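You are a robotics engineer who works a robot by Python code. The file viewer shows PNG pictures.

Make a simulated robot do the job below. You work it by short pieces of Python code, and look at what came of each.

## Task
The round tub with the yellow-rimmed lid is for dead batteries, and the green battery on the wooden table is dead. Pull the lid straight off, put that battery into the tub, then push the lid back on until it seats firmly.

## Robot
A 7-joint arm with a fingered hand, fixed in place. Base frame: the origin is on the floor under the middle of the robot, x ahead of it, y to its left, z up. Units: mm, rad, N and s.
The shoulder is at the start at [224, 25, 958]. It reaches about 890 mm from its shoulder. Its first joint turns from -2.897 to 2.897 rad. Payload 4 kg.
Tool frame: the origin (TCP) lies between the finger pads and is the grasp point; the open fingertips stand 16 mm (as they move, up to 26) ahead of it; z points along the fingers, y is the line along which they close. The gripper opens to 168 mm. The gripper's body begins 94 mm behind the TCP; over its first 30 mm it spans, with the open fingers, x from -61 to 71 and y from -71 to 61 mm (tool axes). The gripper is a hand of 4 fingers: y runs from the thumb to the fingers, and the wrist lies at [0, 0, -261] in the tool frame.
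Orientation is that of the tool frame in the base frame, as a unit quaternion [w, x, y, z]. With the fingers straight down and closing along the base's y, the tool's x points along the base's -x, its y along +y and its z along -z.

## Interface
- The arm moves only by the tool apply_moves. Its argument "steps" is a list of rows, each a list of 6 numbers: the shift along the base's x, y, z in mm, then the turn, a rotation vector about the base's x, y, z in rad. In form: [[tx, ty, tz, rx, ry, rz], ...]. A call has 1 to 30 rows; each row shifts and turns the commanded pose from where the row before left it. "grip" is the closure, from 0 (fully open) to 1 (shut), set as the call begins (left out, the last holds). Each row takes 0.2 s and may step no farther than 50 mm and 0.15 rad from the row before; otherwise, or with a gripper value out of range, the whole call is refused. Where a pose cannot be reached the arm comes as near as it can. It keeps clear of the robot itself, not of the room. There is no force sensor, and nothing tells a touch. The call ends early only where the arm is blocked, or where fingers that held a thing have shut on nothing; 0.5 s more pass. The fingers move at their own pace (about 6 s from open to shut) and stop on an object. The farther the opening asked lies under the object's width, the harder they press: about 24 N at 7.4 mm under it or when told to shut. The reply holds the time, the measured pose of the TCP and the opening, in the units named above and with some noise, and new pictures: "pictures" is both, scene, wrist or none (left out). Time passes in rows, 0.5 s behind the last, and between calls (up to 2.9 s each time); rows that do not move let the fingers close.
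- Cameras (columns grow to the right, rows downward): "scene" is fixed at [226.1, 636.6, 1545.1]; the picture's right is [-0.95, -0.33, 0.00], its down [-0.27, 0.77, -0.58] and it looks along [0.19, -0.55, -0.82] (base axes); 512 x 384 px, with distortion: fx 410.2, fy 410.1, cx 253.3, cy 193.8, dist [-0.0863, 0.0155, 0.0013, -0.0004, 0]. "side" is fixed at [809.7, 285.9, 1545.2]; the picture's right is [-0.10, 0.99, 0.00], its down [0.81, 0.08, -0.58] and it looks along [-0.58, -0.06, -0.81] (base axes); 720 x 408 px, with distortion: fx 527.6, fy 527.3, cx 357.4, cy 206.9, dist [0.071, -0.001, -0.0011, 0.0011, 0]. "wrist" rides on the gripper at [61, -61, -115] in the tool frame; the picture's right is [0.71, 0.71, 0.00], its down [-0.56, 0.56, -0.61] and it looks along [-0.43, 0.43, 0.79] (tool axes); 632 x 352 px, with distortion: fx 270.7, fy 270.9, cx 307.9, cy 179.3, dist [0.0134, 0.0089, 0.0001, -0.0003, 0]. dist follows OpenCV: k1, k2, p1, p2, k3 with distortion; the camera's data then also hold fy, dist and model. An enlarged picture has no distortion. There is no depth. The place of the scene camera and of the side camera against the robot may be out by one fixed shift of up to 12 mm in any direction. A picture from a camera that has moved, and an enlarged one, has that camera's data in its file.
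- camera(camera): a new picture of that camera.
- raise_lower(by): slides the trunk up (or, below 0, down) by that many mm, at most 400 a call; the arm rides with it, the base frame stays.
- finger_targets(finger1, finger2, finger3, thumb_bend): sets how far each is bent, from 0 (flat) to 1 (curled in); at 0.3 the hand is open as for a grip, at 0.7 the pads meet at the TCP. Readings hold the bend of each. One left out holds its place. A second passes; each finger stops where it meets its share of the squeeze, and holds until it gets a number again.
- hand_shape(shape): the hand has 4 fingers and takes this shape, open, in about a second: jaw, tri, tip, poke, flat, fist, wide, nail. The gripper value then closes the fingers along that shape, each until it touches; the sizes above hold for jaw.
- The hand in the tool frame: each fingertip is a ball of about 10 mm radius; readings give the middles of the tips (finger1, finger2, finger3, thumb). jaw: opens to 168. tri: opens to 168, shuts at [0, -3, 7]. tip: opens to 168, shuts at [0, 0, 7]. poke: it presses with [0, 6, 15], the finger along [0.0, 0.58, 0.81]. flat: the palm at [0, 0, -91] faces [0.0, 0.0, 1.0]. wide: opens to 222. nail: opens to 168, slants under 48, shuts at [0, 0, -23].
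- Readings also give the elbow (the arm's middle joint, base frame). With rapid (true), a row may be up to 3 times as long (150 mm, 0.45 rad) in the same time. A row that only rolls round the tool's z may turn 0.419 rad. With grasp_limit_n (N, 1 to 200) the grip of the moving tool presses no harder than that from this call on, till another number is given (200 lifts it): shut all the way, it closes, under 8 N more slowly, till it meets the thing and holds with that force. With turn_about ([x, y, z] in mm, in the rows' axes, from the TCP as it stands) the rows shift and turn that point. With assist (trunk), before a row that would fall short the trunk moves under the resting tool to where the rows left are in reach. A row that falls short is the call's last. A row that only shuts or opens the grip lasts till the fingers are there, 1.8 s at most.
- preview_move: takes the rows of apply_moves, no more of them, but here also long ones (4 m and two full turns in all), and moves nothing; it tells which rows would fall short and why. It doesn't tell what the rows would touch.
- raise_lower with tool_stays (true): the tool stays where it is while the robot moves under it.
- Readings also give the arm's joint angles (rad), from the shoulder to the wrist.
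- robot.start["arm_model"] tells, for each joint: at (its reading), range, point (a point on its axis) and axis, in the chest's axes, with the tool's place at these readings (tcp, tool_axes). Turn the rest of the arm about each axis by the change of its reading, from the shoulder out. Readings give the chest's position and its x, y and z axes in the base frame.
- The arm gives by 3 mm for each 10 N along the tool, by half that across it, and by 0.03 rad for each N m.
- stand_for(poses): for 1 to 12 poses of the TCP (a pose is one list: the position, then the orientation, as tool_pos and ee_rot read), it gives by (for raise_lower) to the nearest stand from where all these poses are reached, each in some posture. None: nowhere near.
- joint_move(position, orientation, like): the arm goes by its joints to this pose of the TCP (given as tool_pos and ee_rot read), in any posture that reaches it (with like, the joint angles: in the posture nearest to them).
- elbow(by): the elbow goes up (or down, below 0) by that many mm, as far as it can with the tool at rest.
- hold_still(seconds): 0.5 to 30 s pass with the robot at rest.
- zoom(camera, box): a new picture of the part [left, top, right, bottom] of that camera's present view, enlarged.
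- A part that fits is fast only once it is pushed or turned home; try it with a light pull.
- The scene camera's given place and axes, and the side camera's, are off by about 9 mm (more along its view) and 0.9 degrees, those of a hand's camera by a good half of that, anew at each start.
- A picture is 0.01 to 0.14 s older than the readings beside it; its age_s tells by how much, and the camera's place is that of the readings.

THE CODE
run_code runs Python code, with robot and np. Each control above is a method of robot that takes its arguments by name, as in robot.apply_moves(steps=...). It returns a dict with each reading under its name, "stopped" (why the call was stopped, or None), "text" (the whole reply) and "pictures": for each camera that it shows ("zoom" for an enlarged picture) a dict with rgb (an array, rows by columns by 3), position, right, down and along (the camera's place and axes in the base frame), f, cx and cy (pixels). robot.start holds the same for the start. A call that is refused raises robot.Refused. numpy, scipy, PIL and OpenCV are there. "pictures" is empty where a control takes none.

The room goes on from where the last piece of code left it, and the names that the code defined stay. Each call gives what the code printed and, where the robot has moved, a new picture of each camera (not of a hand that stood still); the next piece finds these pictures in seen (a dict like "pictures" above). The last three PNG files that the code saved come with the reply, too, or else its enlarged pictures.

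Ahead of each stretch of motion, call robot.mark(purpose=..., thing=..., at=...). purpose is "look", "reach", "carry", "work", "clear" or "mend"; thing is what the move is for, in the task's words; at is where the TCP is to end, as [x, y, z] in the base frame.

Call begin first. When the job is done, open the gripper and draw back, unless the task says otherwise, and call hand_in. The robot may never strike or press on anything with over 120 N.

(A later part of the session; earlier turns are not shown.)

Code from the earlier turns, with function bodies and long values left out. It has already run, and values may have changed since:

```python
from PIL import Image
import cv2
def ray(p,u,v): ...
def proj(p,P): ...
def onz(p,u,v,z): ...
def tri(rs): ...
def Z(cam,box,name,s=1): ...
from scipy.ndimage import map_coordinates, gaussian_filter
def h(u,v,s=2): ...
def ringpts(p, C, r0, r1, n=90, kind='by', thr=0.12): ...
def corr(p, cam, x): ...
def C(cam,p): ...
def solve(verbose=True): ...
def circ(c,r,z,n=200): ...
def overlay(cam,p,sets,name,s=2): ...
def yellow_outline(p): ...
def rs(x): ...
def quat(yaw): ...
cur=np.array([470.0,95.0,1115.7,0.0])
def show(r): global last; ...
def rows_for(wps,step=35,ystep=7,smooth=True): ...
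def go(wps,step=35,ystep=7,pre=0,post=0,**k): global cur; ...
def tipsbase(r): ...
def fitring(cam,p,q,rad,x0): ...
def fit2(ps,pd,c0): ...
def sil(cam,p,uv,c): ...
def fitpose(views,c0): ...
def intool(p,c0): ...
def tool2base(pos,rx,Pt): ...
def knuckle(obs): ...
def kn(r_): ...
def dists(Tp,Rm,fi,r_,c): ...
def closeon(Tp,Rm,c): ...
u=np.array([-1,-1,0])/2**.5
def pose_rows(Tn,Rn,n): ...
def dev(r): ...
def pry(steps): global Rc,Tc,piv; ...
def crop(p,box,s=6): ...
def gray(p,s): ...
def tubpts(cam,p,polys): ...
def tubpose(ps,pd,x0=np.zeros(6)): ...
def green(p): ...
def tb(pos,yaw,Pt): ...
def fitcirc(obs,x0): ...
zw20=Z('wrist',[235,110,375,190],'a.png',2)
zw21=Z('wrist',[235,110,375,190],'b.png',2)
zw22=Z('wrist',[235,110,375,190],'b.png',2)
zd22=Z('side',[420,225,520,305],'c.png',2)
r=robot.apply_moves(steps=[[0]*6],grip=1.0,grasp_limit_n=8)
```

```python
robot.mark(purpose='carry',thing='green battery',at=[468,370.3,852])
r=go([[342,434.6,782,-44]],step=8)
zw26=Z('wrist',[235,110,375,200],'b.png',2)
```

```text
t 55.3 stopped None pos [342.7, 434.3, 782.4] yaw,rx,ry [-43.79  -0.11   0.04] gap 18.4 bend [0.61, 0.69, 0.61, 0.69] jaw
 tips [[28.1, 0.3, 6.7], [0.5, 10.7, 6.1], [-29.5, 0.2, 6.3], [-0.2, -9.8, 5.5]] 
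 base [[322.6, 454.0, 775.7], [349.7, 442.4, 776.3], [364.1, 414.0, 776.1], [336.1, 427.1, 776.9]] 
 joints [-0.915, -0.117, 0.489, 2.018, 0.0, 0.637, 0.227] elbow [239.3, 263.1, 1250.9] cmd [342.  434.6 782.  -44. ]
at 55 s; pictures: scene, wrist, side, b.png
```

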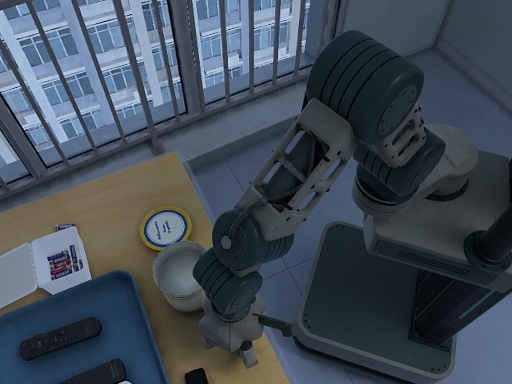

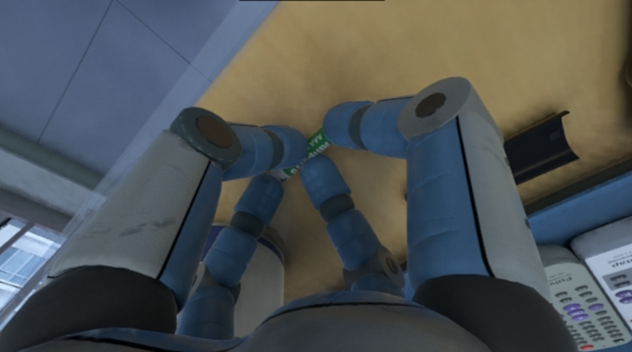

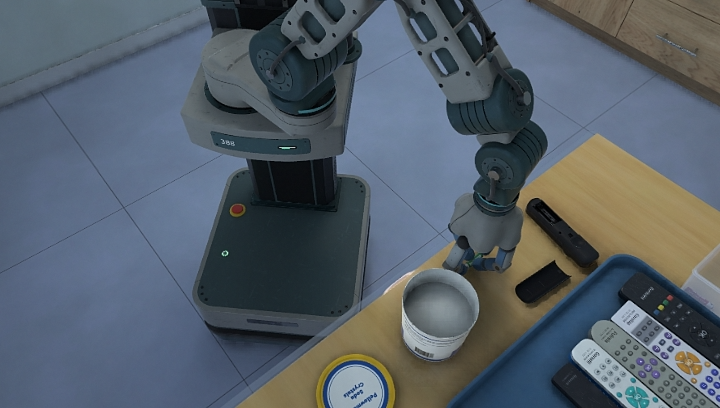

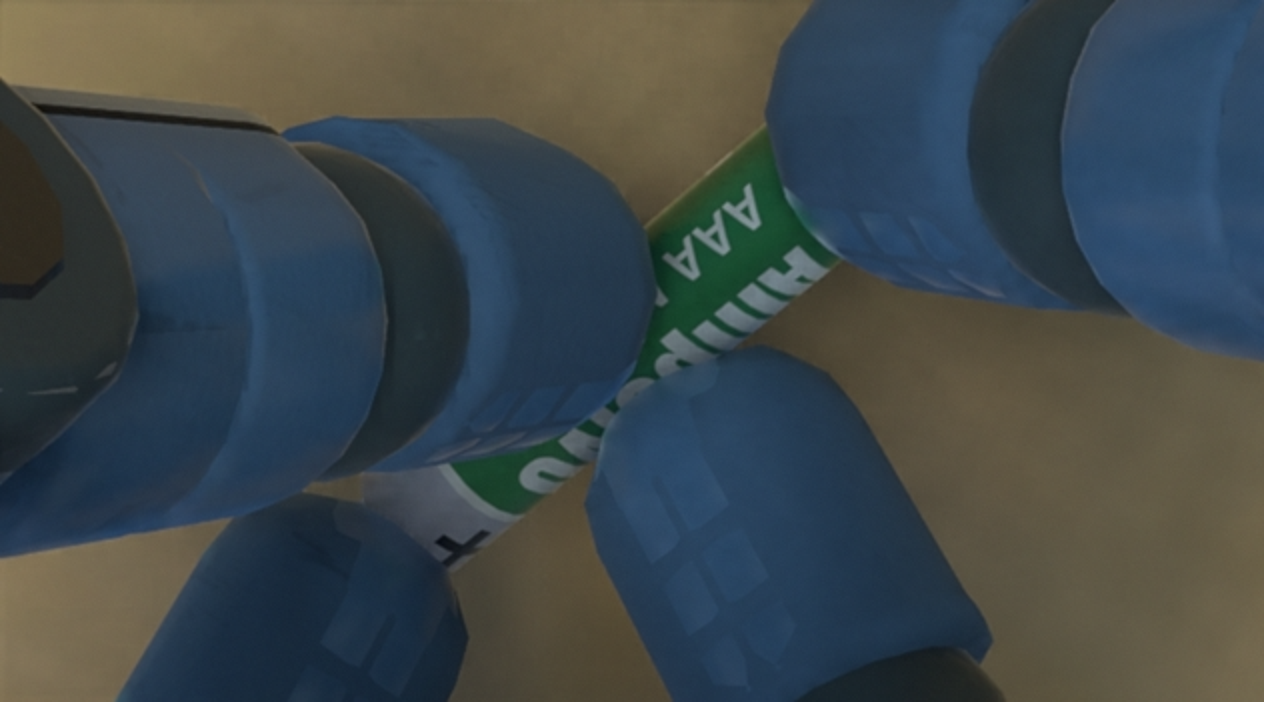

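```python
robot.mark(purpose='carry',thing='green battery',at=[467.6,370.1,855])
r=go([[342,434.6,895,-44],[467.6,370.1,895,-44],[467.6,370.1,855,-44]],step=22)
zw27=Z('wrist',[160,40,460,280],'a.png',2)
zd27=Z('side',[365,235,515,375],'b.png',2)
zs27=Z('scene',[125,215,255,325],'c.png',2)
```

```text
t 58.6 stopped stopped in row 14: the held thing left the tool; the commanded pose is now the measured one pos [467.7, 370.1, 854.1] yaw,rx,ry [-43.79  -0.11   0.04] gap 4.0 bend [0.64, 0.7, 0.63, 0.7] jaw
 tips [[22.2, -0.1, 6.6], [0.0, 8.6, 8.1], [-24.3, 0.0, 6.1], [-0.3, -6.8, 8.4]] 
 base [[451.6, 385.4, 847.5], [473.6, 376.3, 846.0], [485.2, 353.3, 848.0], [463.2, 365.0, 845.7]] 
 joints [-0.724, -0.017, 0.41, 1.822, 0.0, 0.911, -0.063] elbow [285.4, 203.5, 1262.3] cmd [467.6 370.1 855.  -44. ]
at 59 s; pictures: scene, wrist, side, a.png, b.png, c.png
```

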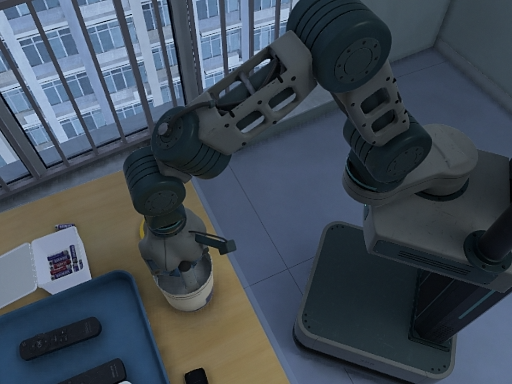

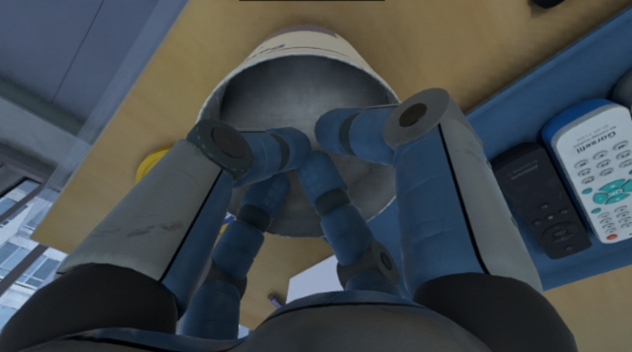

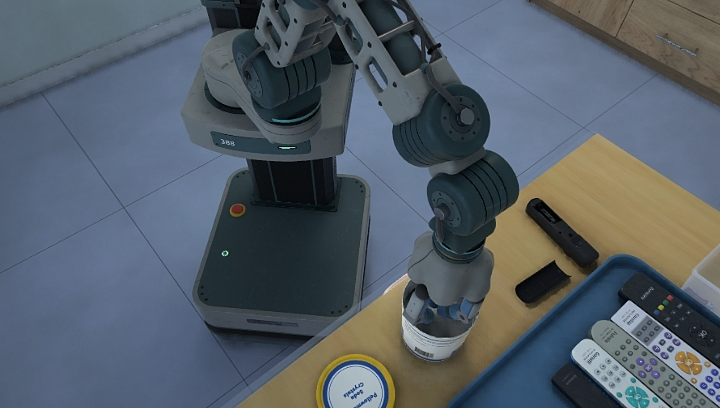

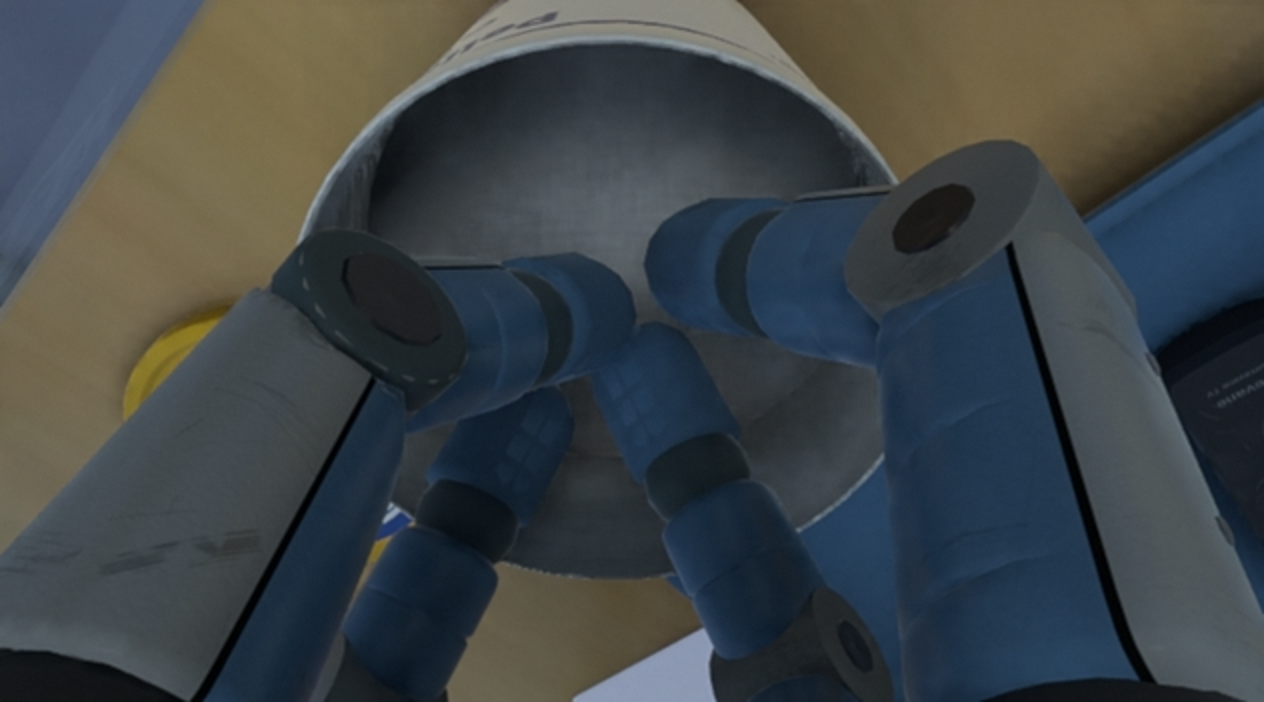

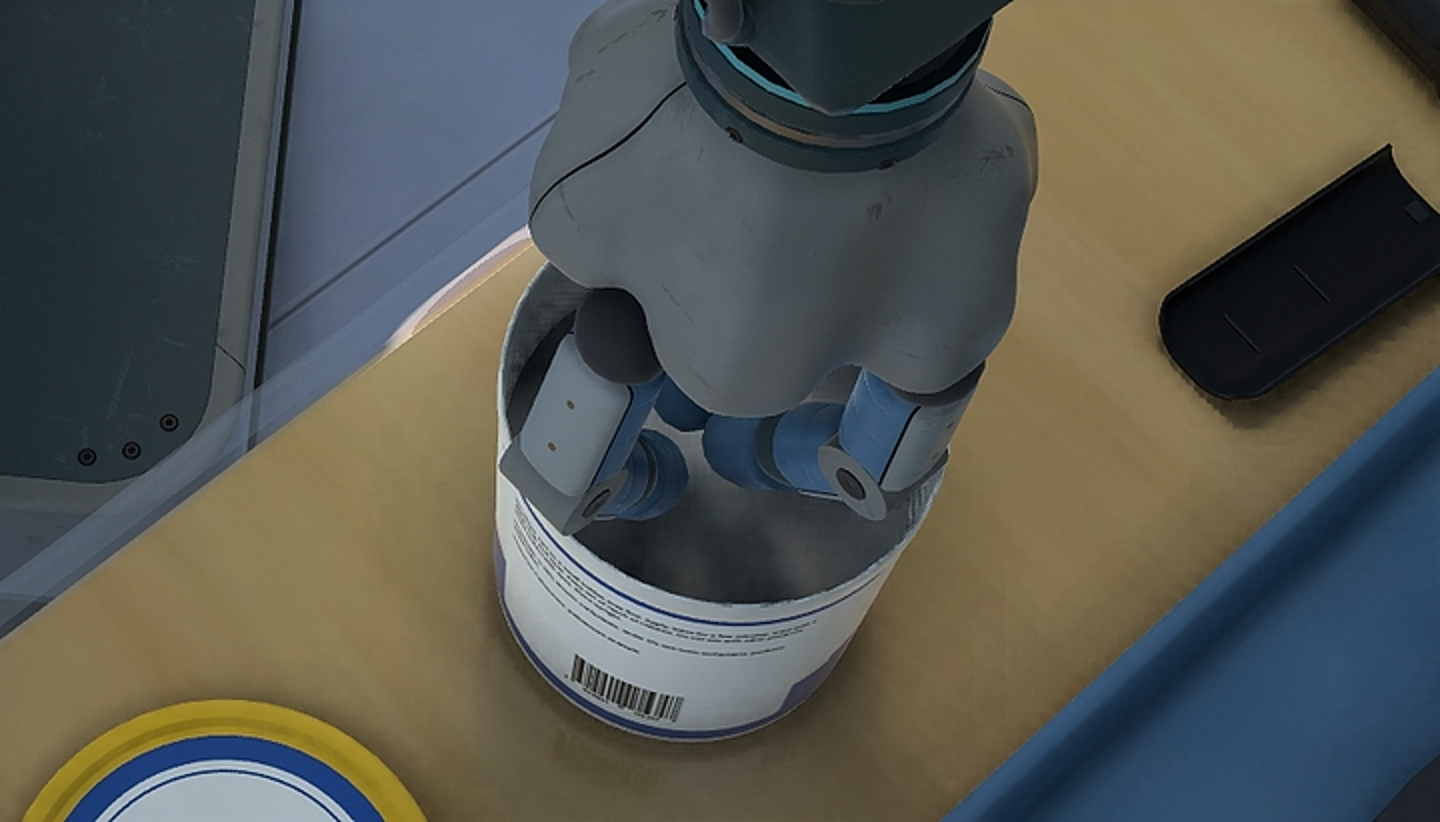

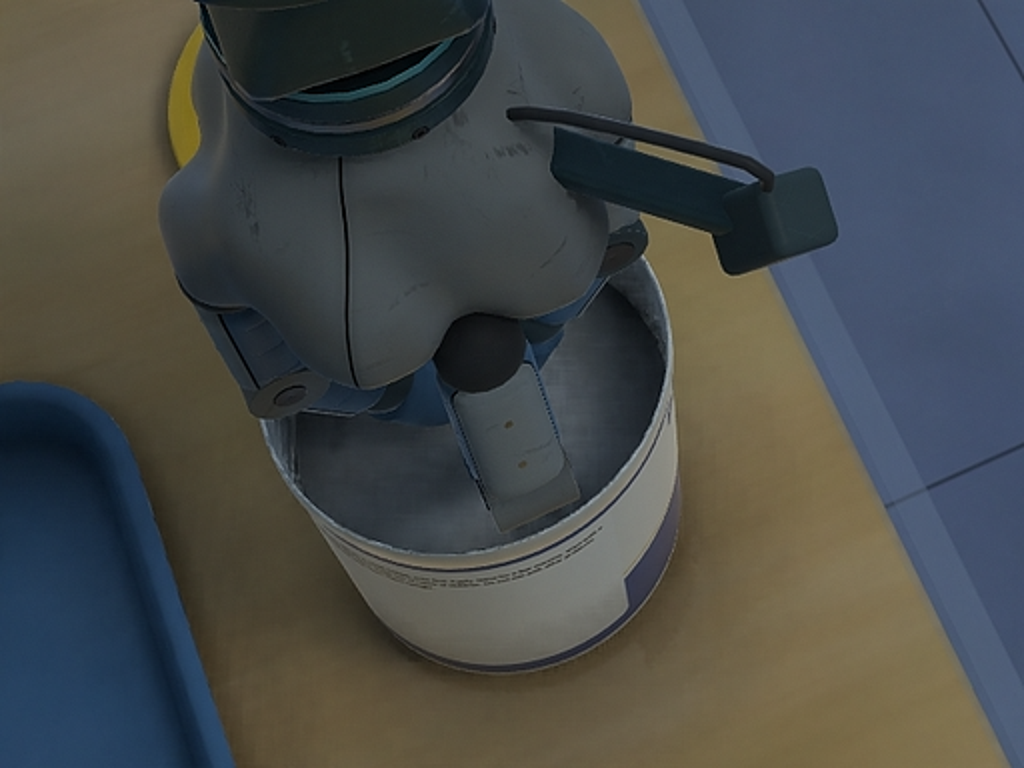

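```python
print(r['text'])
cur_keep=cur.copy();cur=np.array([342,434.6,782,-44.]);print(np.cumsum(np.array(rows_for([[342,434.6,895,-44],[467.6,370.1,895,-44],[467.6,370.1,855,-44]],22))[:,:3],0)+cur[:3]);cur=cur_keep
_=Z('scene',[0,140,325,384],'a.png',2)
_=Z('side',[230,130,720,408],'b.png',2)
p=robot.camera(camera='wrist')['pictures']['wrist']
Image.fromarray((255*(p['rgb']/255.)**0.6).astype(np.uint8)).resize((1264,704),Image.BICUBIC).save('c.png')
```

```text
time_s: 58.6
tool_pos: [467.7, 370.1, 854.1]
ee_rot: [0.0, 0.373, 0.928, -0.001]
finger_gap: 4.0
shape: jaw
bend: [0.64, 0.7, 0.63, 0.7]
fingertips: [[22.2, -0.1, 6.6], [0.0, 8.6, 8.1], [-24.3, 0.0, 6.1], [-0.3, -6.8, 8.4]]
joint angles: [-0.724, -0.017, 0.41, 1.822, 0.0, 0.911, -0.063]
elbow: [285.4, 203.5, 1262.3]
joints allow a turn about the tool's z of: [3.316, -3.142]
trunk travel left (down, up): [-521.0, 69.0]
chest position: [0.2, 0.7, 1037.1]
chest axes: [[1.0, 0.0, 0.0], [0.0, 1.0, -0.0001], [0.0, 0.0001, 1.0]]
stopped in row 14: the held thing left the tool; the commanded pose is now the measured one
[[342.   434.6  790.64]
 [342.   434.6  807.91]
 [342.   434.6  829.5 ]
 [342.65 434.27 851.07]
 [345.1  433.01 872.42]
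 [356.1  427.36 888.94]
 [374.66 417.83 893.92]
 [393.84 407.98 895.  ]
 [413.04 398.12 895.  ]
 [432.24 388.26 894.55]
 [451.33 378.45 892.49]
 [466.16 370.84 880.73]
 [467.6  370.1  863.64]
 [467.6  370.1  855.  ]]
at 59 s; pictures: a.png, b.png, c.png
```

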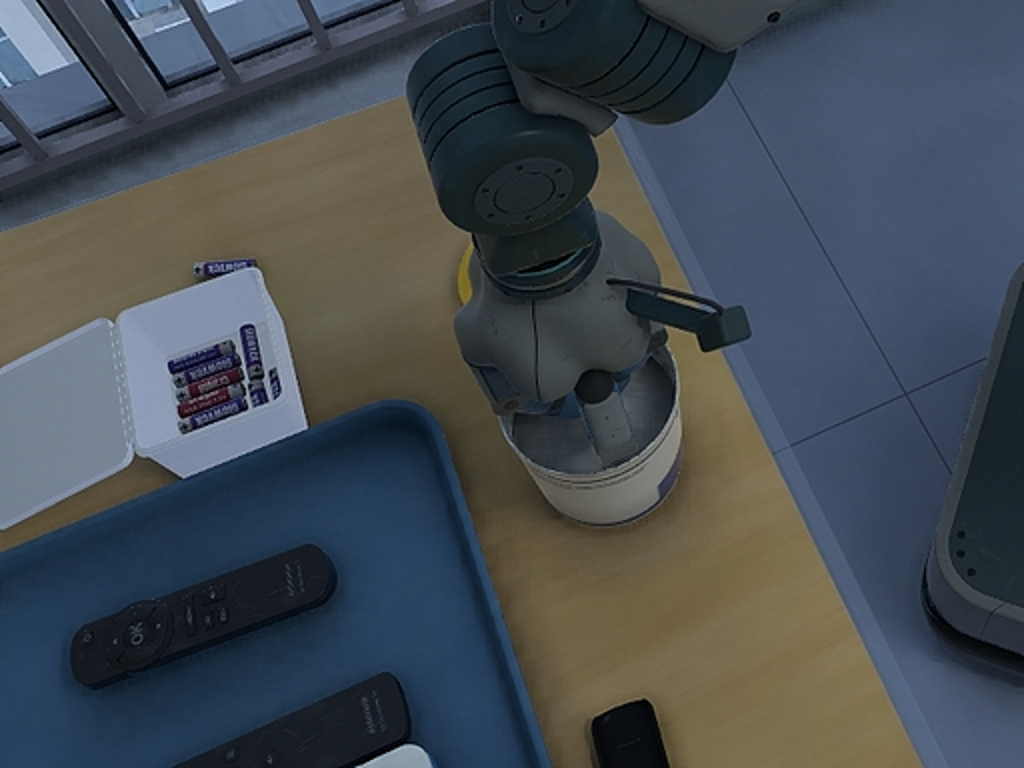

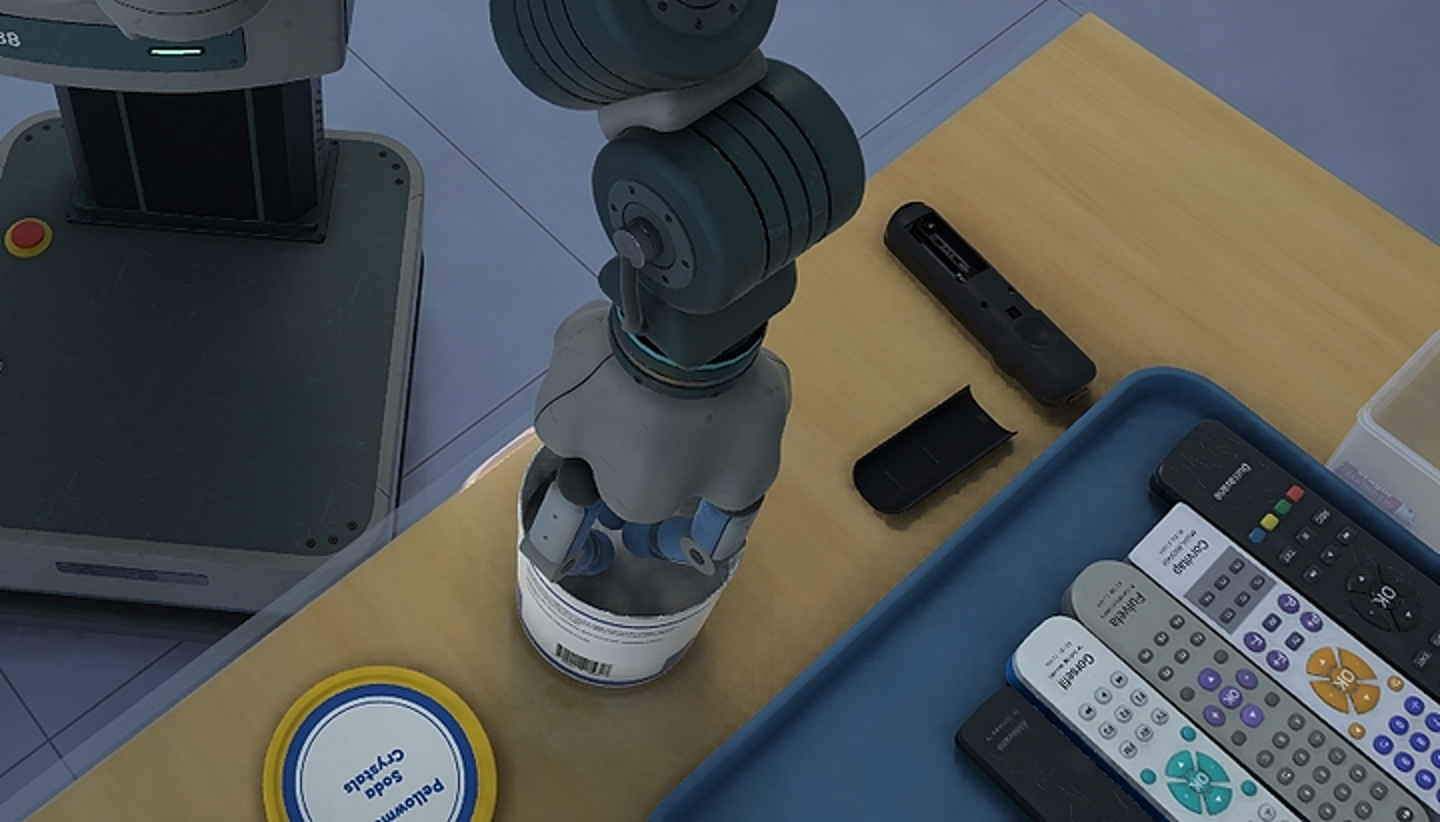

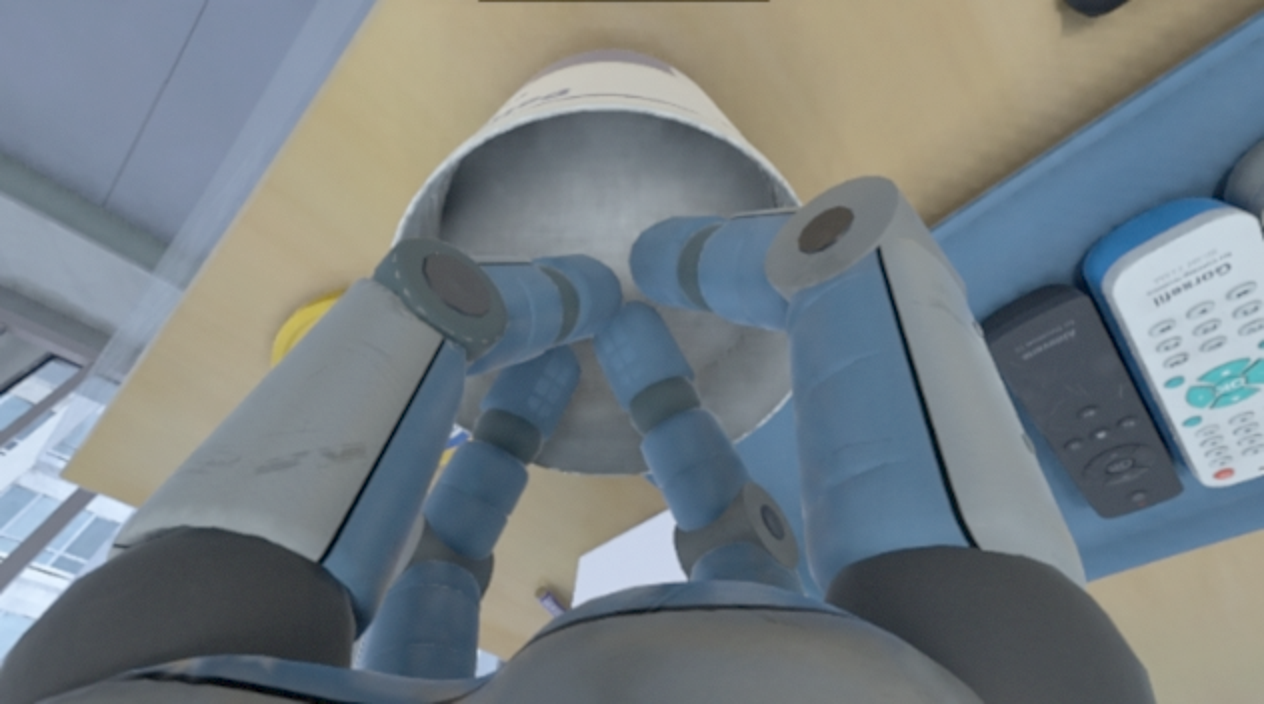

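```python
cur=np.array([467.7,370.1,854.3,-43.9])
robot.mark(purpose='clear',thing='tub',at=[467.7,370.1,895])
r=go([[467.7,370.1,895,-44]],step=22,grip=0.8)
zw28=Z('wrist',[160,10,460,250],'a.png',2)
zd28=Z('side',[365,235,515,375],'b.png',2)
zs28=Z('scene',[125,215,255,325],'c.png',2)
```

```text
t 59.8 stopped None pos [468.5, 371.0, 895.4] yaw,rx,ry [-43.79   0.     0.  ] gap 33.4 bend [0.62, 0.62, 0.62, 0.62] jaw
 tips [[26.9, 0.0, 6.8], [-0.6, 26.1, 7.6], [-26.3, -0.5, 7.1], [0.0, -27.9, 7.1]] 
 base [[449.1, 389.6, 888.6], [487.0, 389.4, 887.8], [487.1, 352.4, 888.3], [449.2, 350.9, 888.3]] 
 joints [-0.723, -0.023, 0.34, 1.77, 0.0, 1.031, -0.061] elbow [273.6, 190.8, 1271.5] cmd [467.7 370.1 895.  -44. ]
at 60 s; pictures: scene, wrist, side, a.png, b.png, c.png
```

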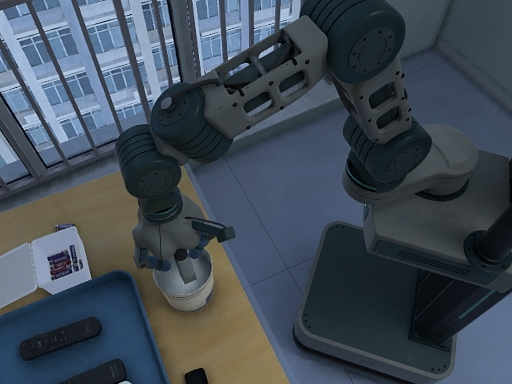

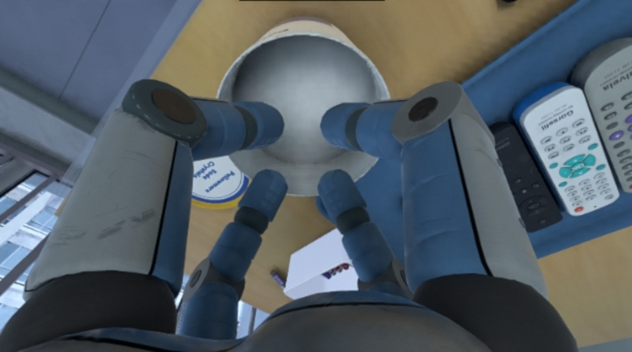

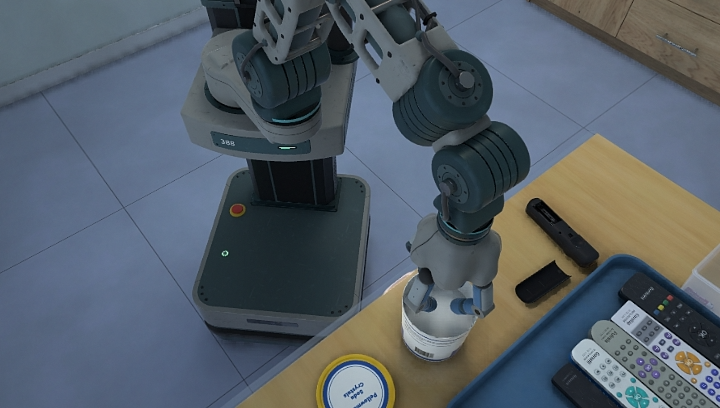

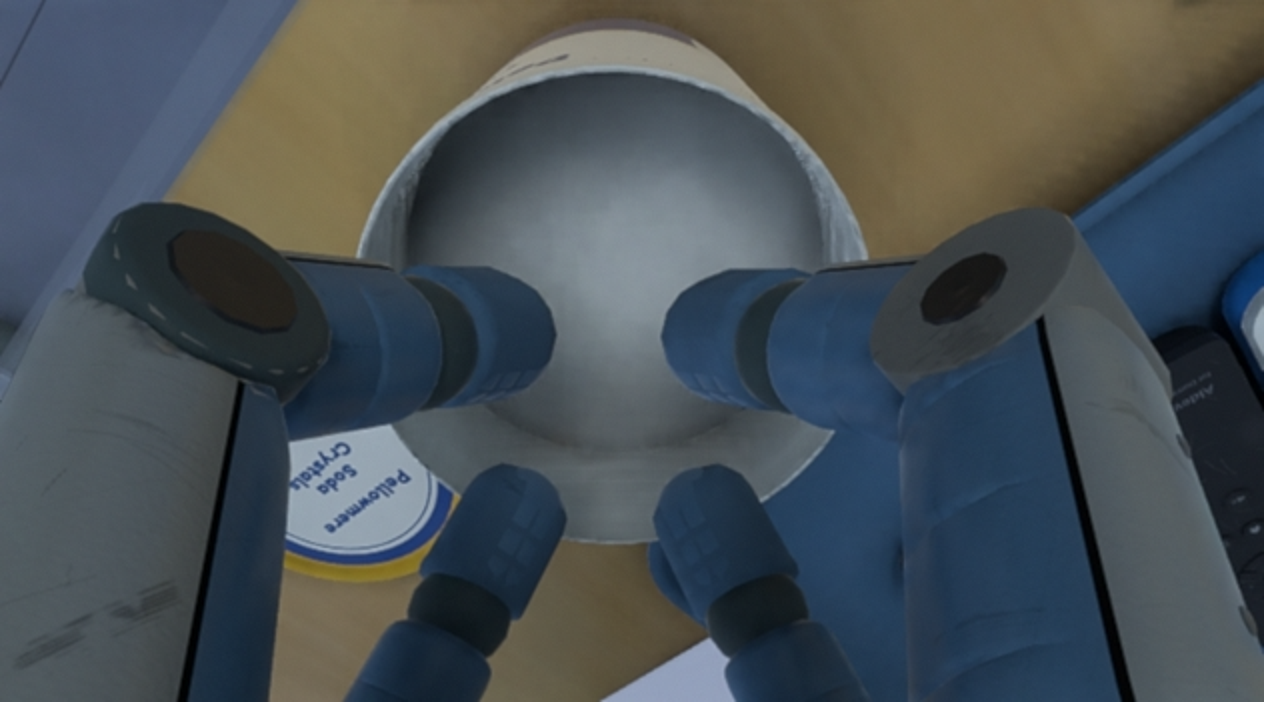

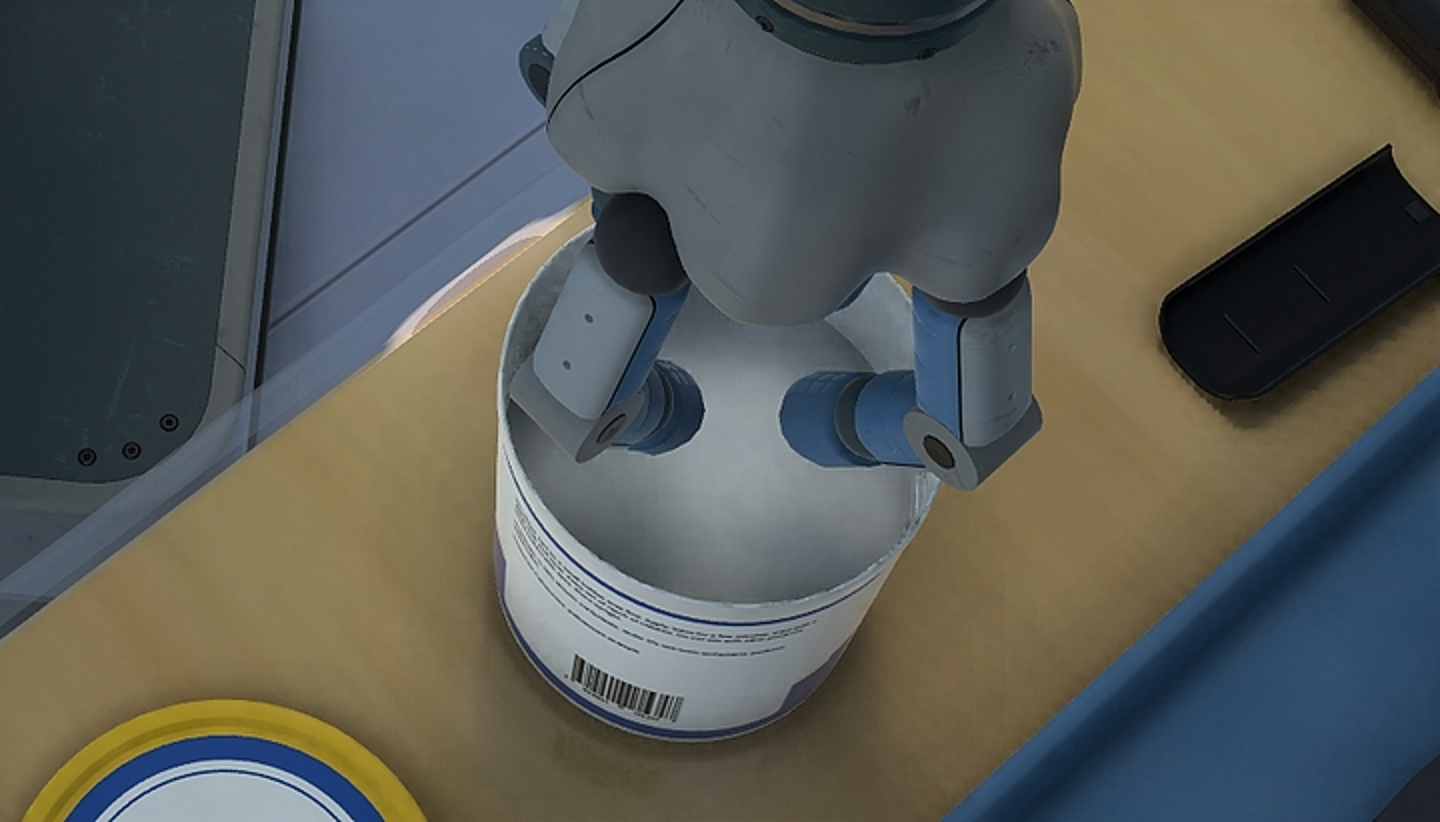

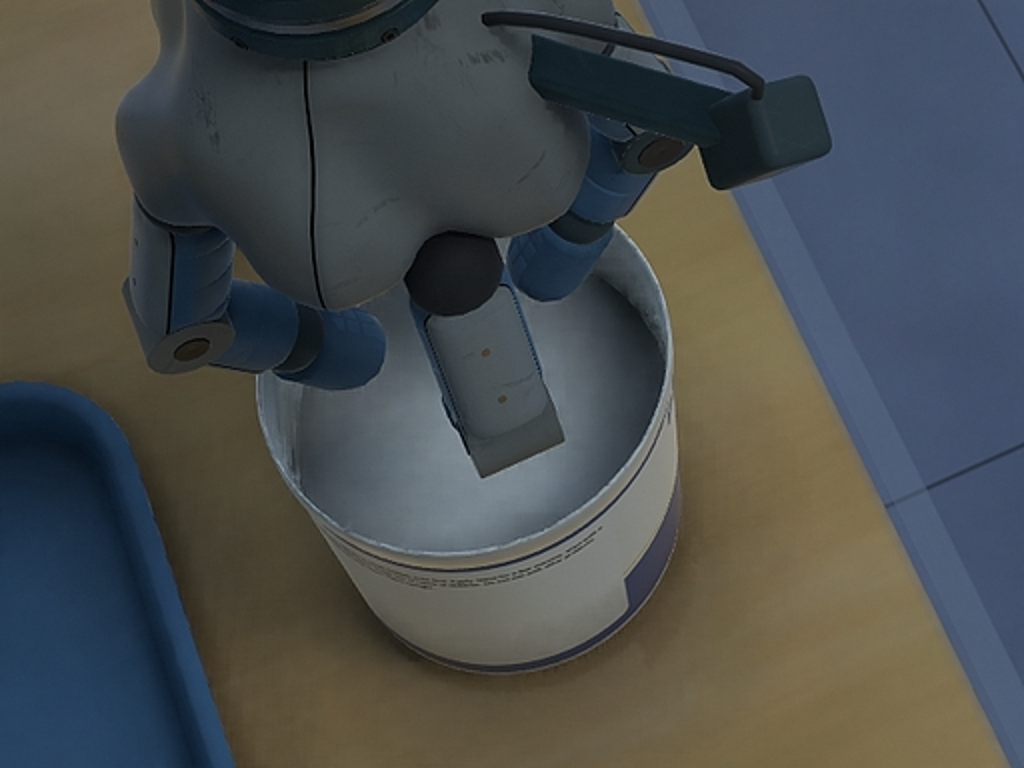

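```python
def search(cam,W,H,nx,ny):
    hits=[];rows=[]
    for j in range(ny):
        row=[]
        for i in range(nx):
            box=[int(i*W/nx),int(j*H/ny),int((i+1)*W/nx),int((j+1)*H/ny)]
            p=robot.zoom(camera=cam,box=box)['pictures']['zoom'];row.append(p['rgb'][:H-4,:W-4])
            im=gaussian_filter(p['rgb'].astype(float),(0.6,0.6,0))
            m=((im[...,1]>im[...,0]*1.25+3)&(im[...,1]>im[...,2]*1.08+2)).astype(np.uint8)
            n,l,st,ce=cv2.connectedComponentsWithStats(m)
            for k in range(1,n):
                if st[k,4]>=3:
                    o,d=ray(p,*ce[k]);hits.append((np.round([box[0]+ce[k][0]/nx,box[1]+ce[k][1]/ny]).tolist(),int(st[k,4])))
        hh=min(x.shape[0] for x in row);ww=min(x.shape[1] for x in row)
        rows.append(np.hstack([cv2.resize(x,(W,H)) for x in row]))
    return hits,np.vstack(rows)
for cam,W,H,n in(('scene',512,384,'a'),('side',720,408,'b'),('wrist',632,352,'c')):
    hits,im=search(cam,W,H,4,4);print(cam,hits)
    Image.fromarray((255*(im/255.)**0.7).astype(np.uint8)).resize((1600,int(1600*H/W)),Image.LANCZOS).save(n+'.png')
```

```text
scene []
side [([292.0, 147.0], 8), ([294.0, 147.0], 9), ([285.0, 147.0], 104), ([296.0, 148.0], 16), ([289.0, 149.0], 34), ([281.0, 149.0], 31), ([292.0, 148.0], 3), ([225.0, 251.0], 15), ([222.0, 252.0], 15), ([225.0, 254.0], 71), ([226.0, 256.0], 105), ([227.0, 254.0], 10), ([223.0, 256.0], 18), ([665.0, 302.0], 361)]
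wrist []
at 60 s; pictures: a.png, b.png, c.png
```

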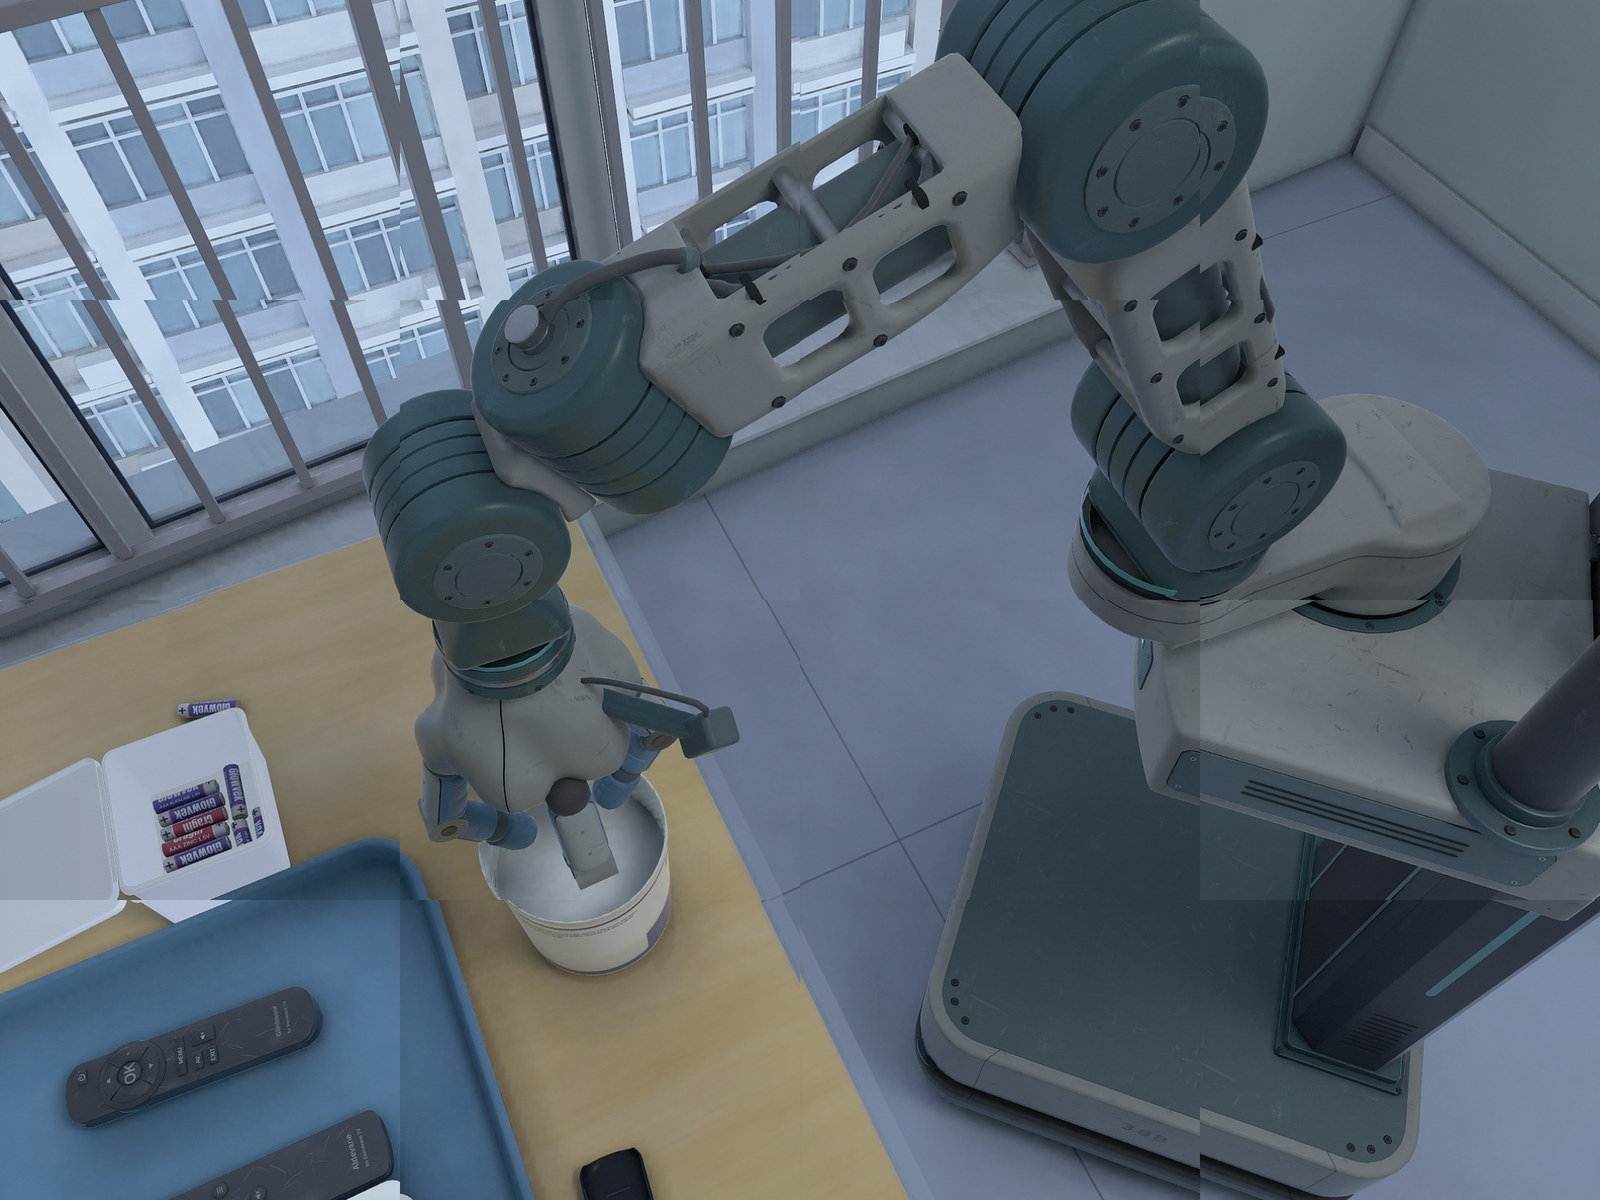

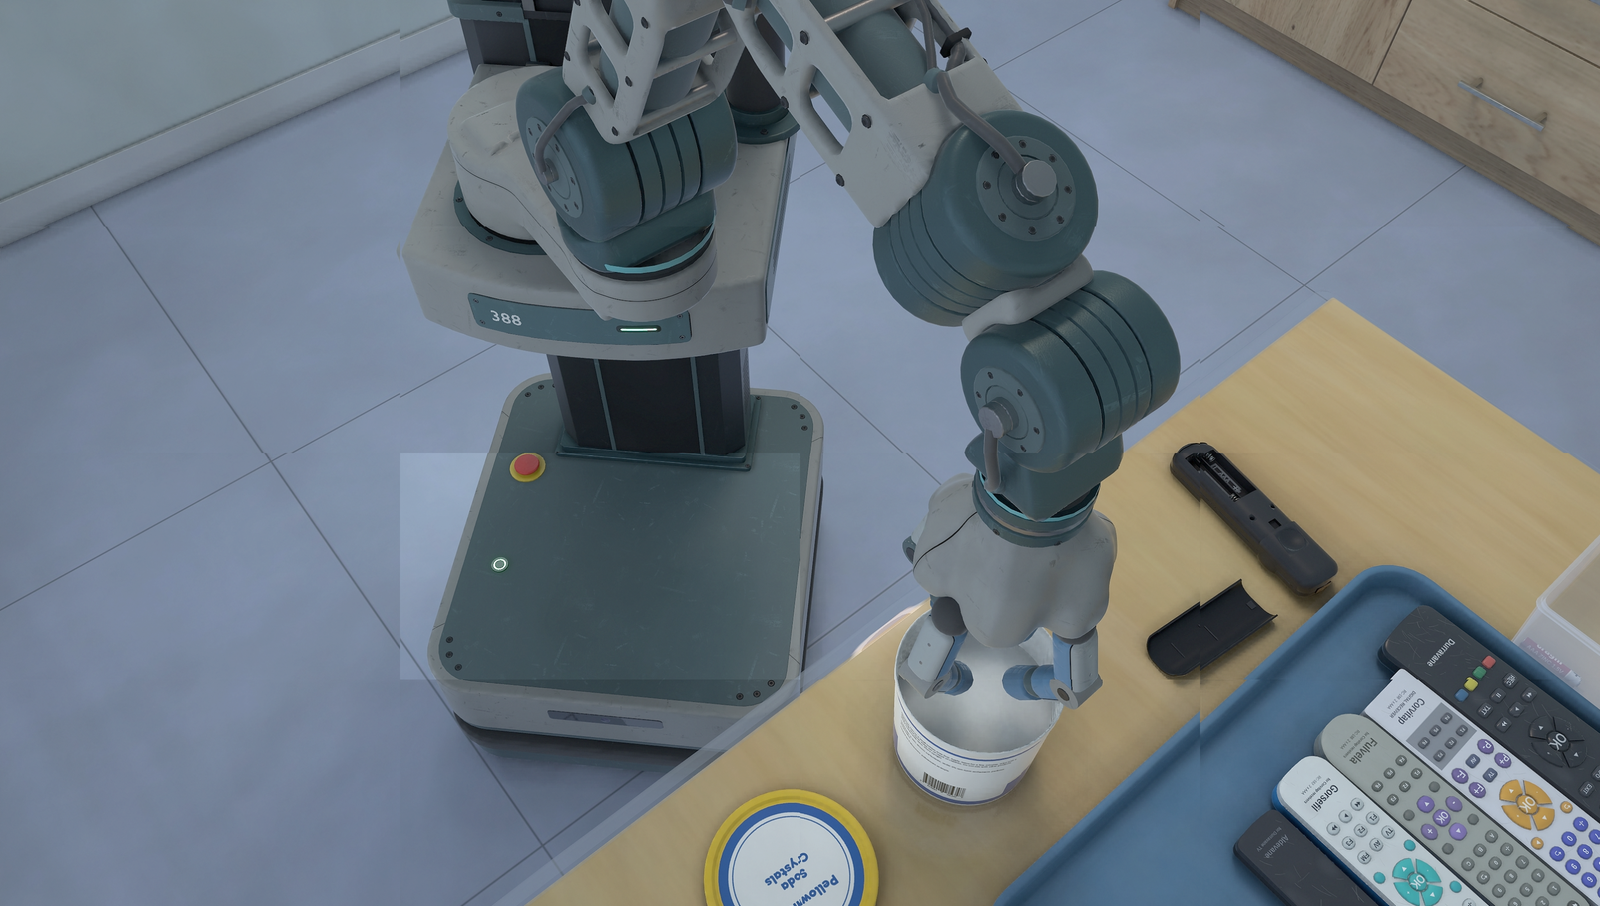

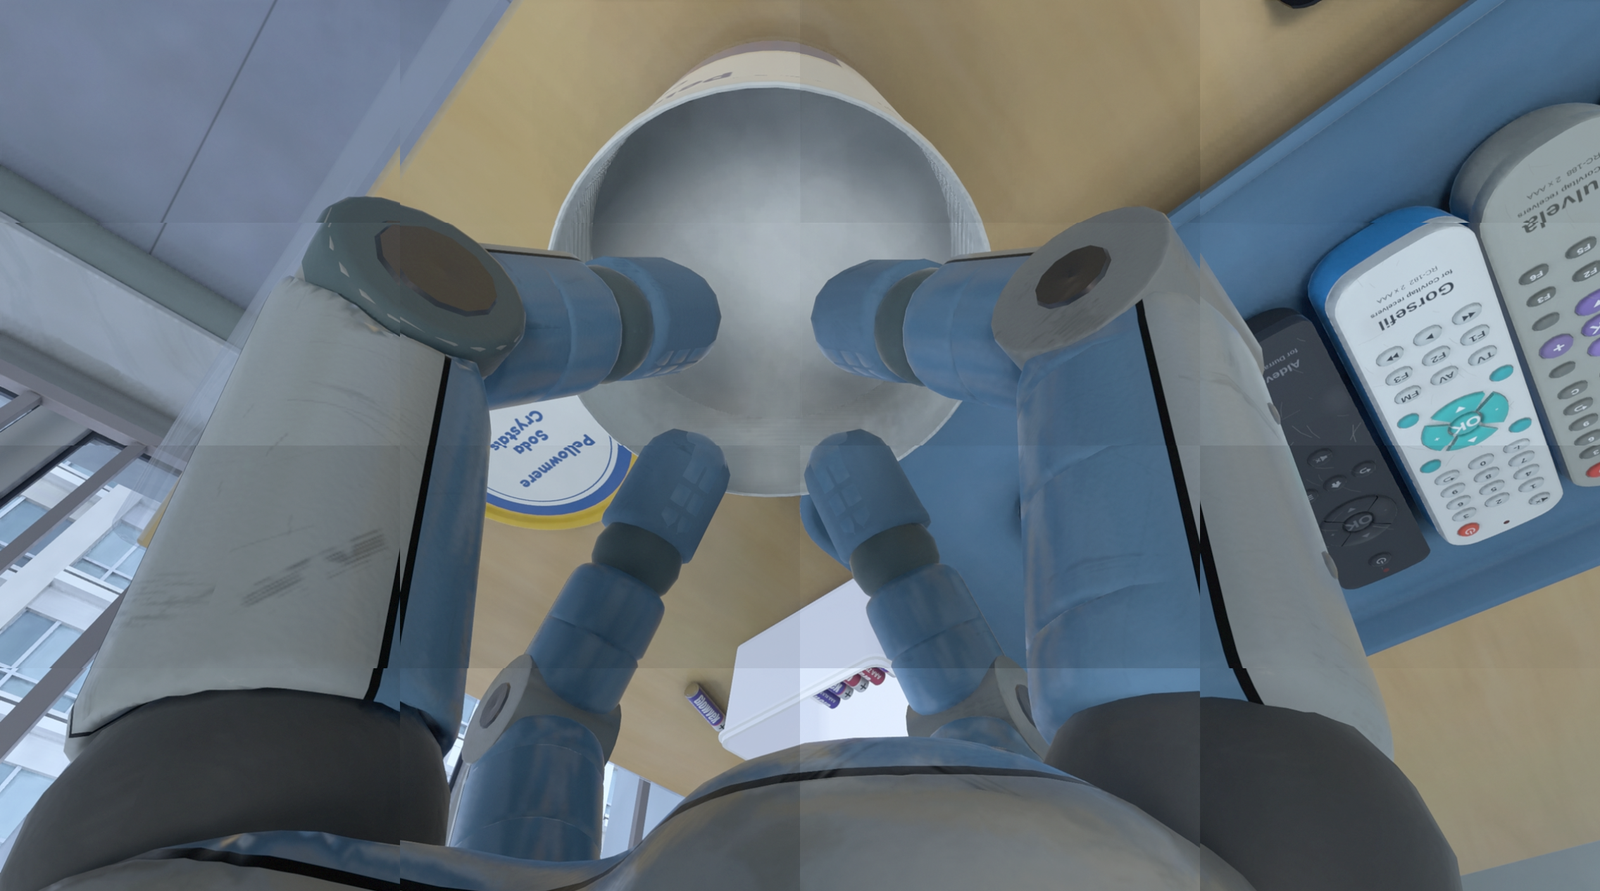

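```python
robot.mark(purpose='reach',thing='yellow-rimmed lid',at=[576.8,258.6,767])
r=go([[576.8,258.6,895,-44],[576.8,258.6,767,-44]],step=24,grip=0.21)
zw29=Z('wrist',[130,0,490,300],'a.png',2)
zd29=Z('side',[290,200,560,408],'b.png',2)
zs29=Z('scene',[105,185,305,375],'c.png',2)
print(*intool(zw29,np.array([577,259,758.6])))
```

```text
t 62.8 stopped None pos [577.5, 259.2, 768.0] yaw,rx,ry [-43.79  -0.11   0.04] gap 134.1 bend [0.38, 0.38, 0.39, 0.38] jaw
 tips [[76.0, -0.4, 7.1], [-0.1, 76.1, 7.6], [-75.0, -0.1, 7.0], [0.4, -75.3, 7.3]] 
 base [[522.4, 311.5, 760.8], [630.2, 314.0, 760.3], [631.6, 207.2, 761.1], [525.1, 205.1, 760.8]] 
 joints [-0.483, 0.028, 0.688, 1.717, 0.0, 0.738, -0.349] elbow [379.6, 162.6, 1217.9] cmd [576.8 258.6 767.  -44. ]
rel [-1.24 -0.86 -9.61] [ 0.01 -0.13] abs [574.52 258.51 758.24] [-0.23  0.07] 0.037 180
at 63 s; pictures: scene, wrist, side, a.png, b.png, c.png
```

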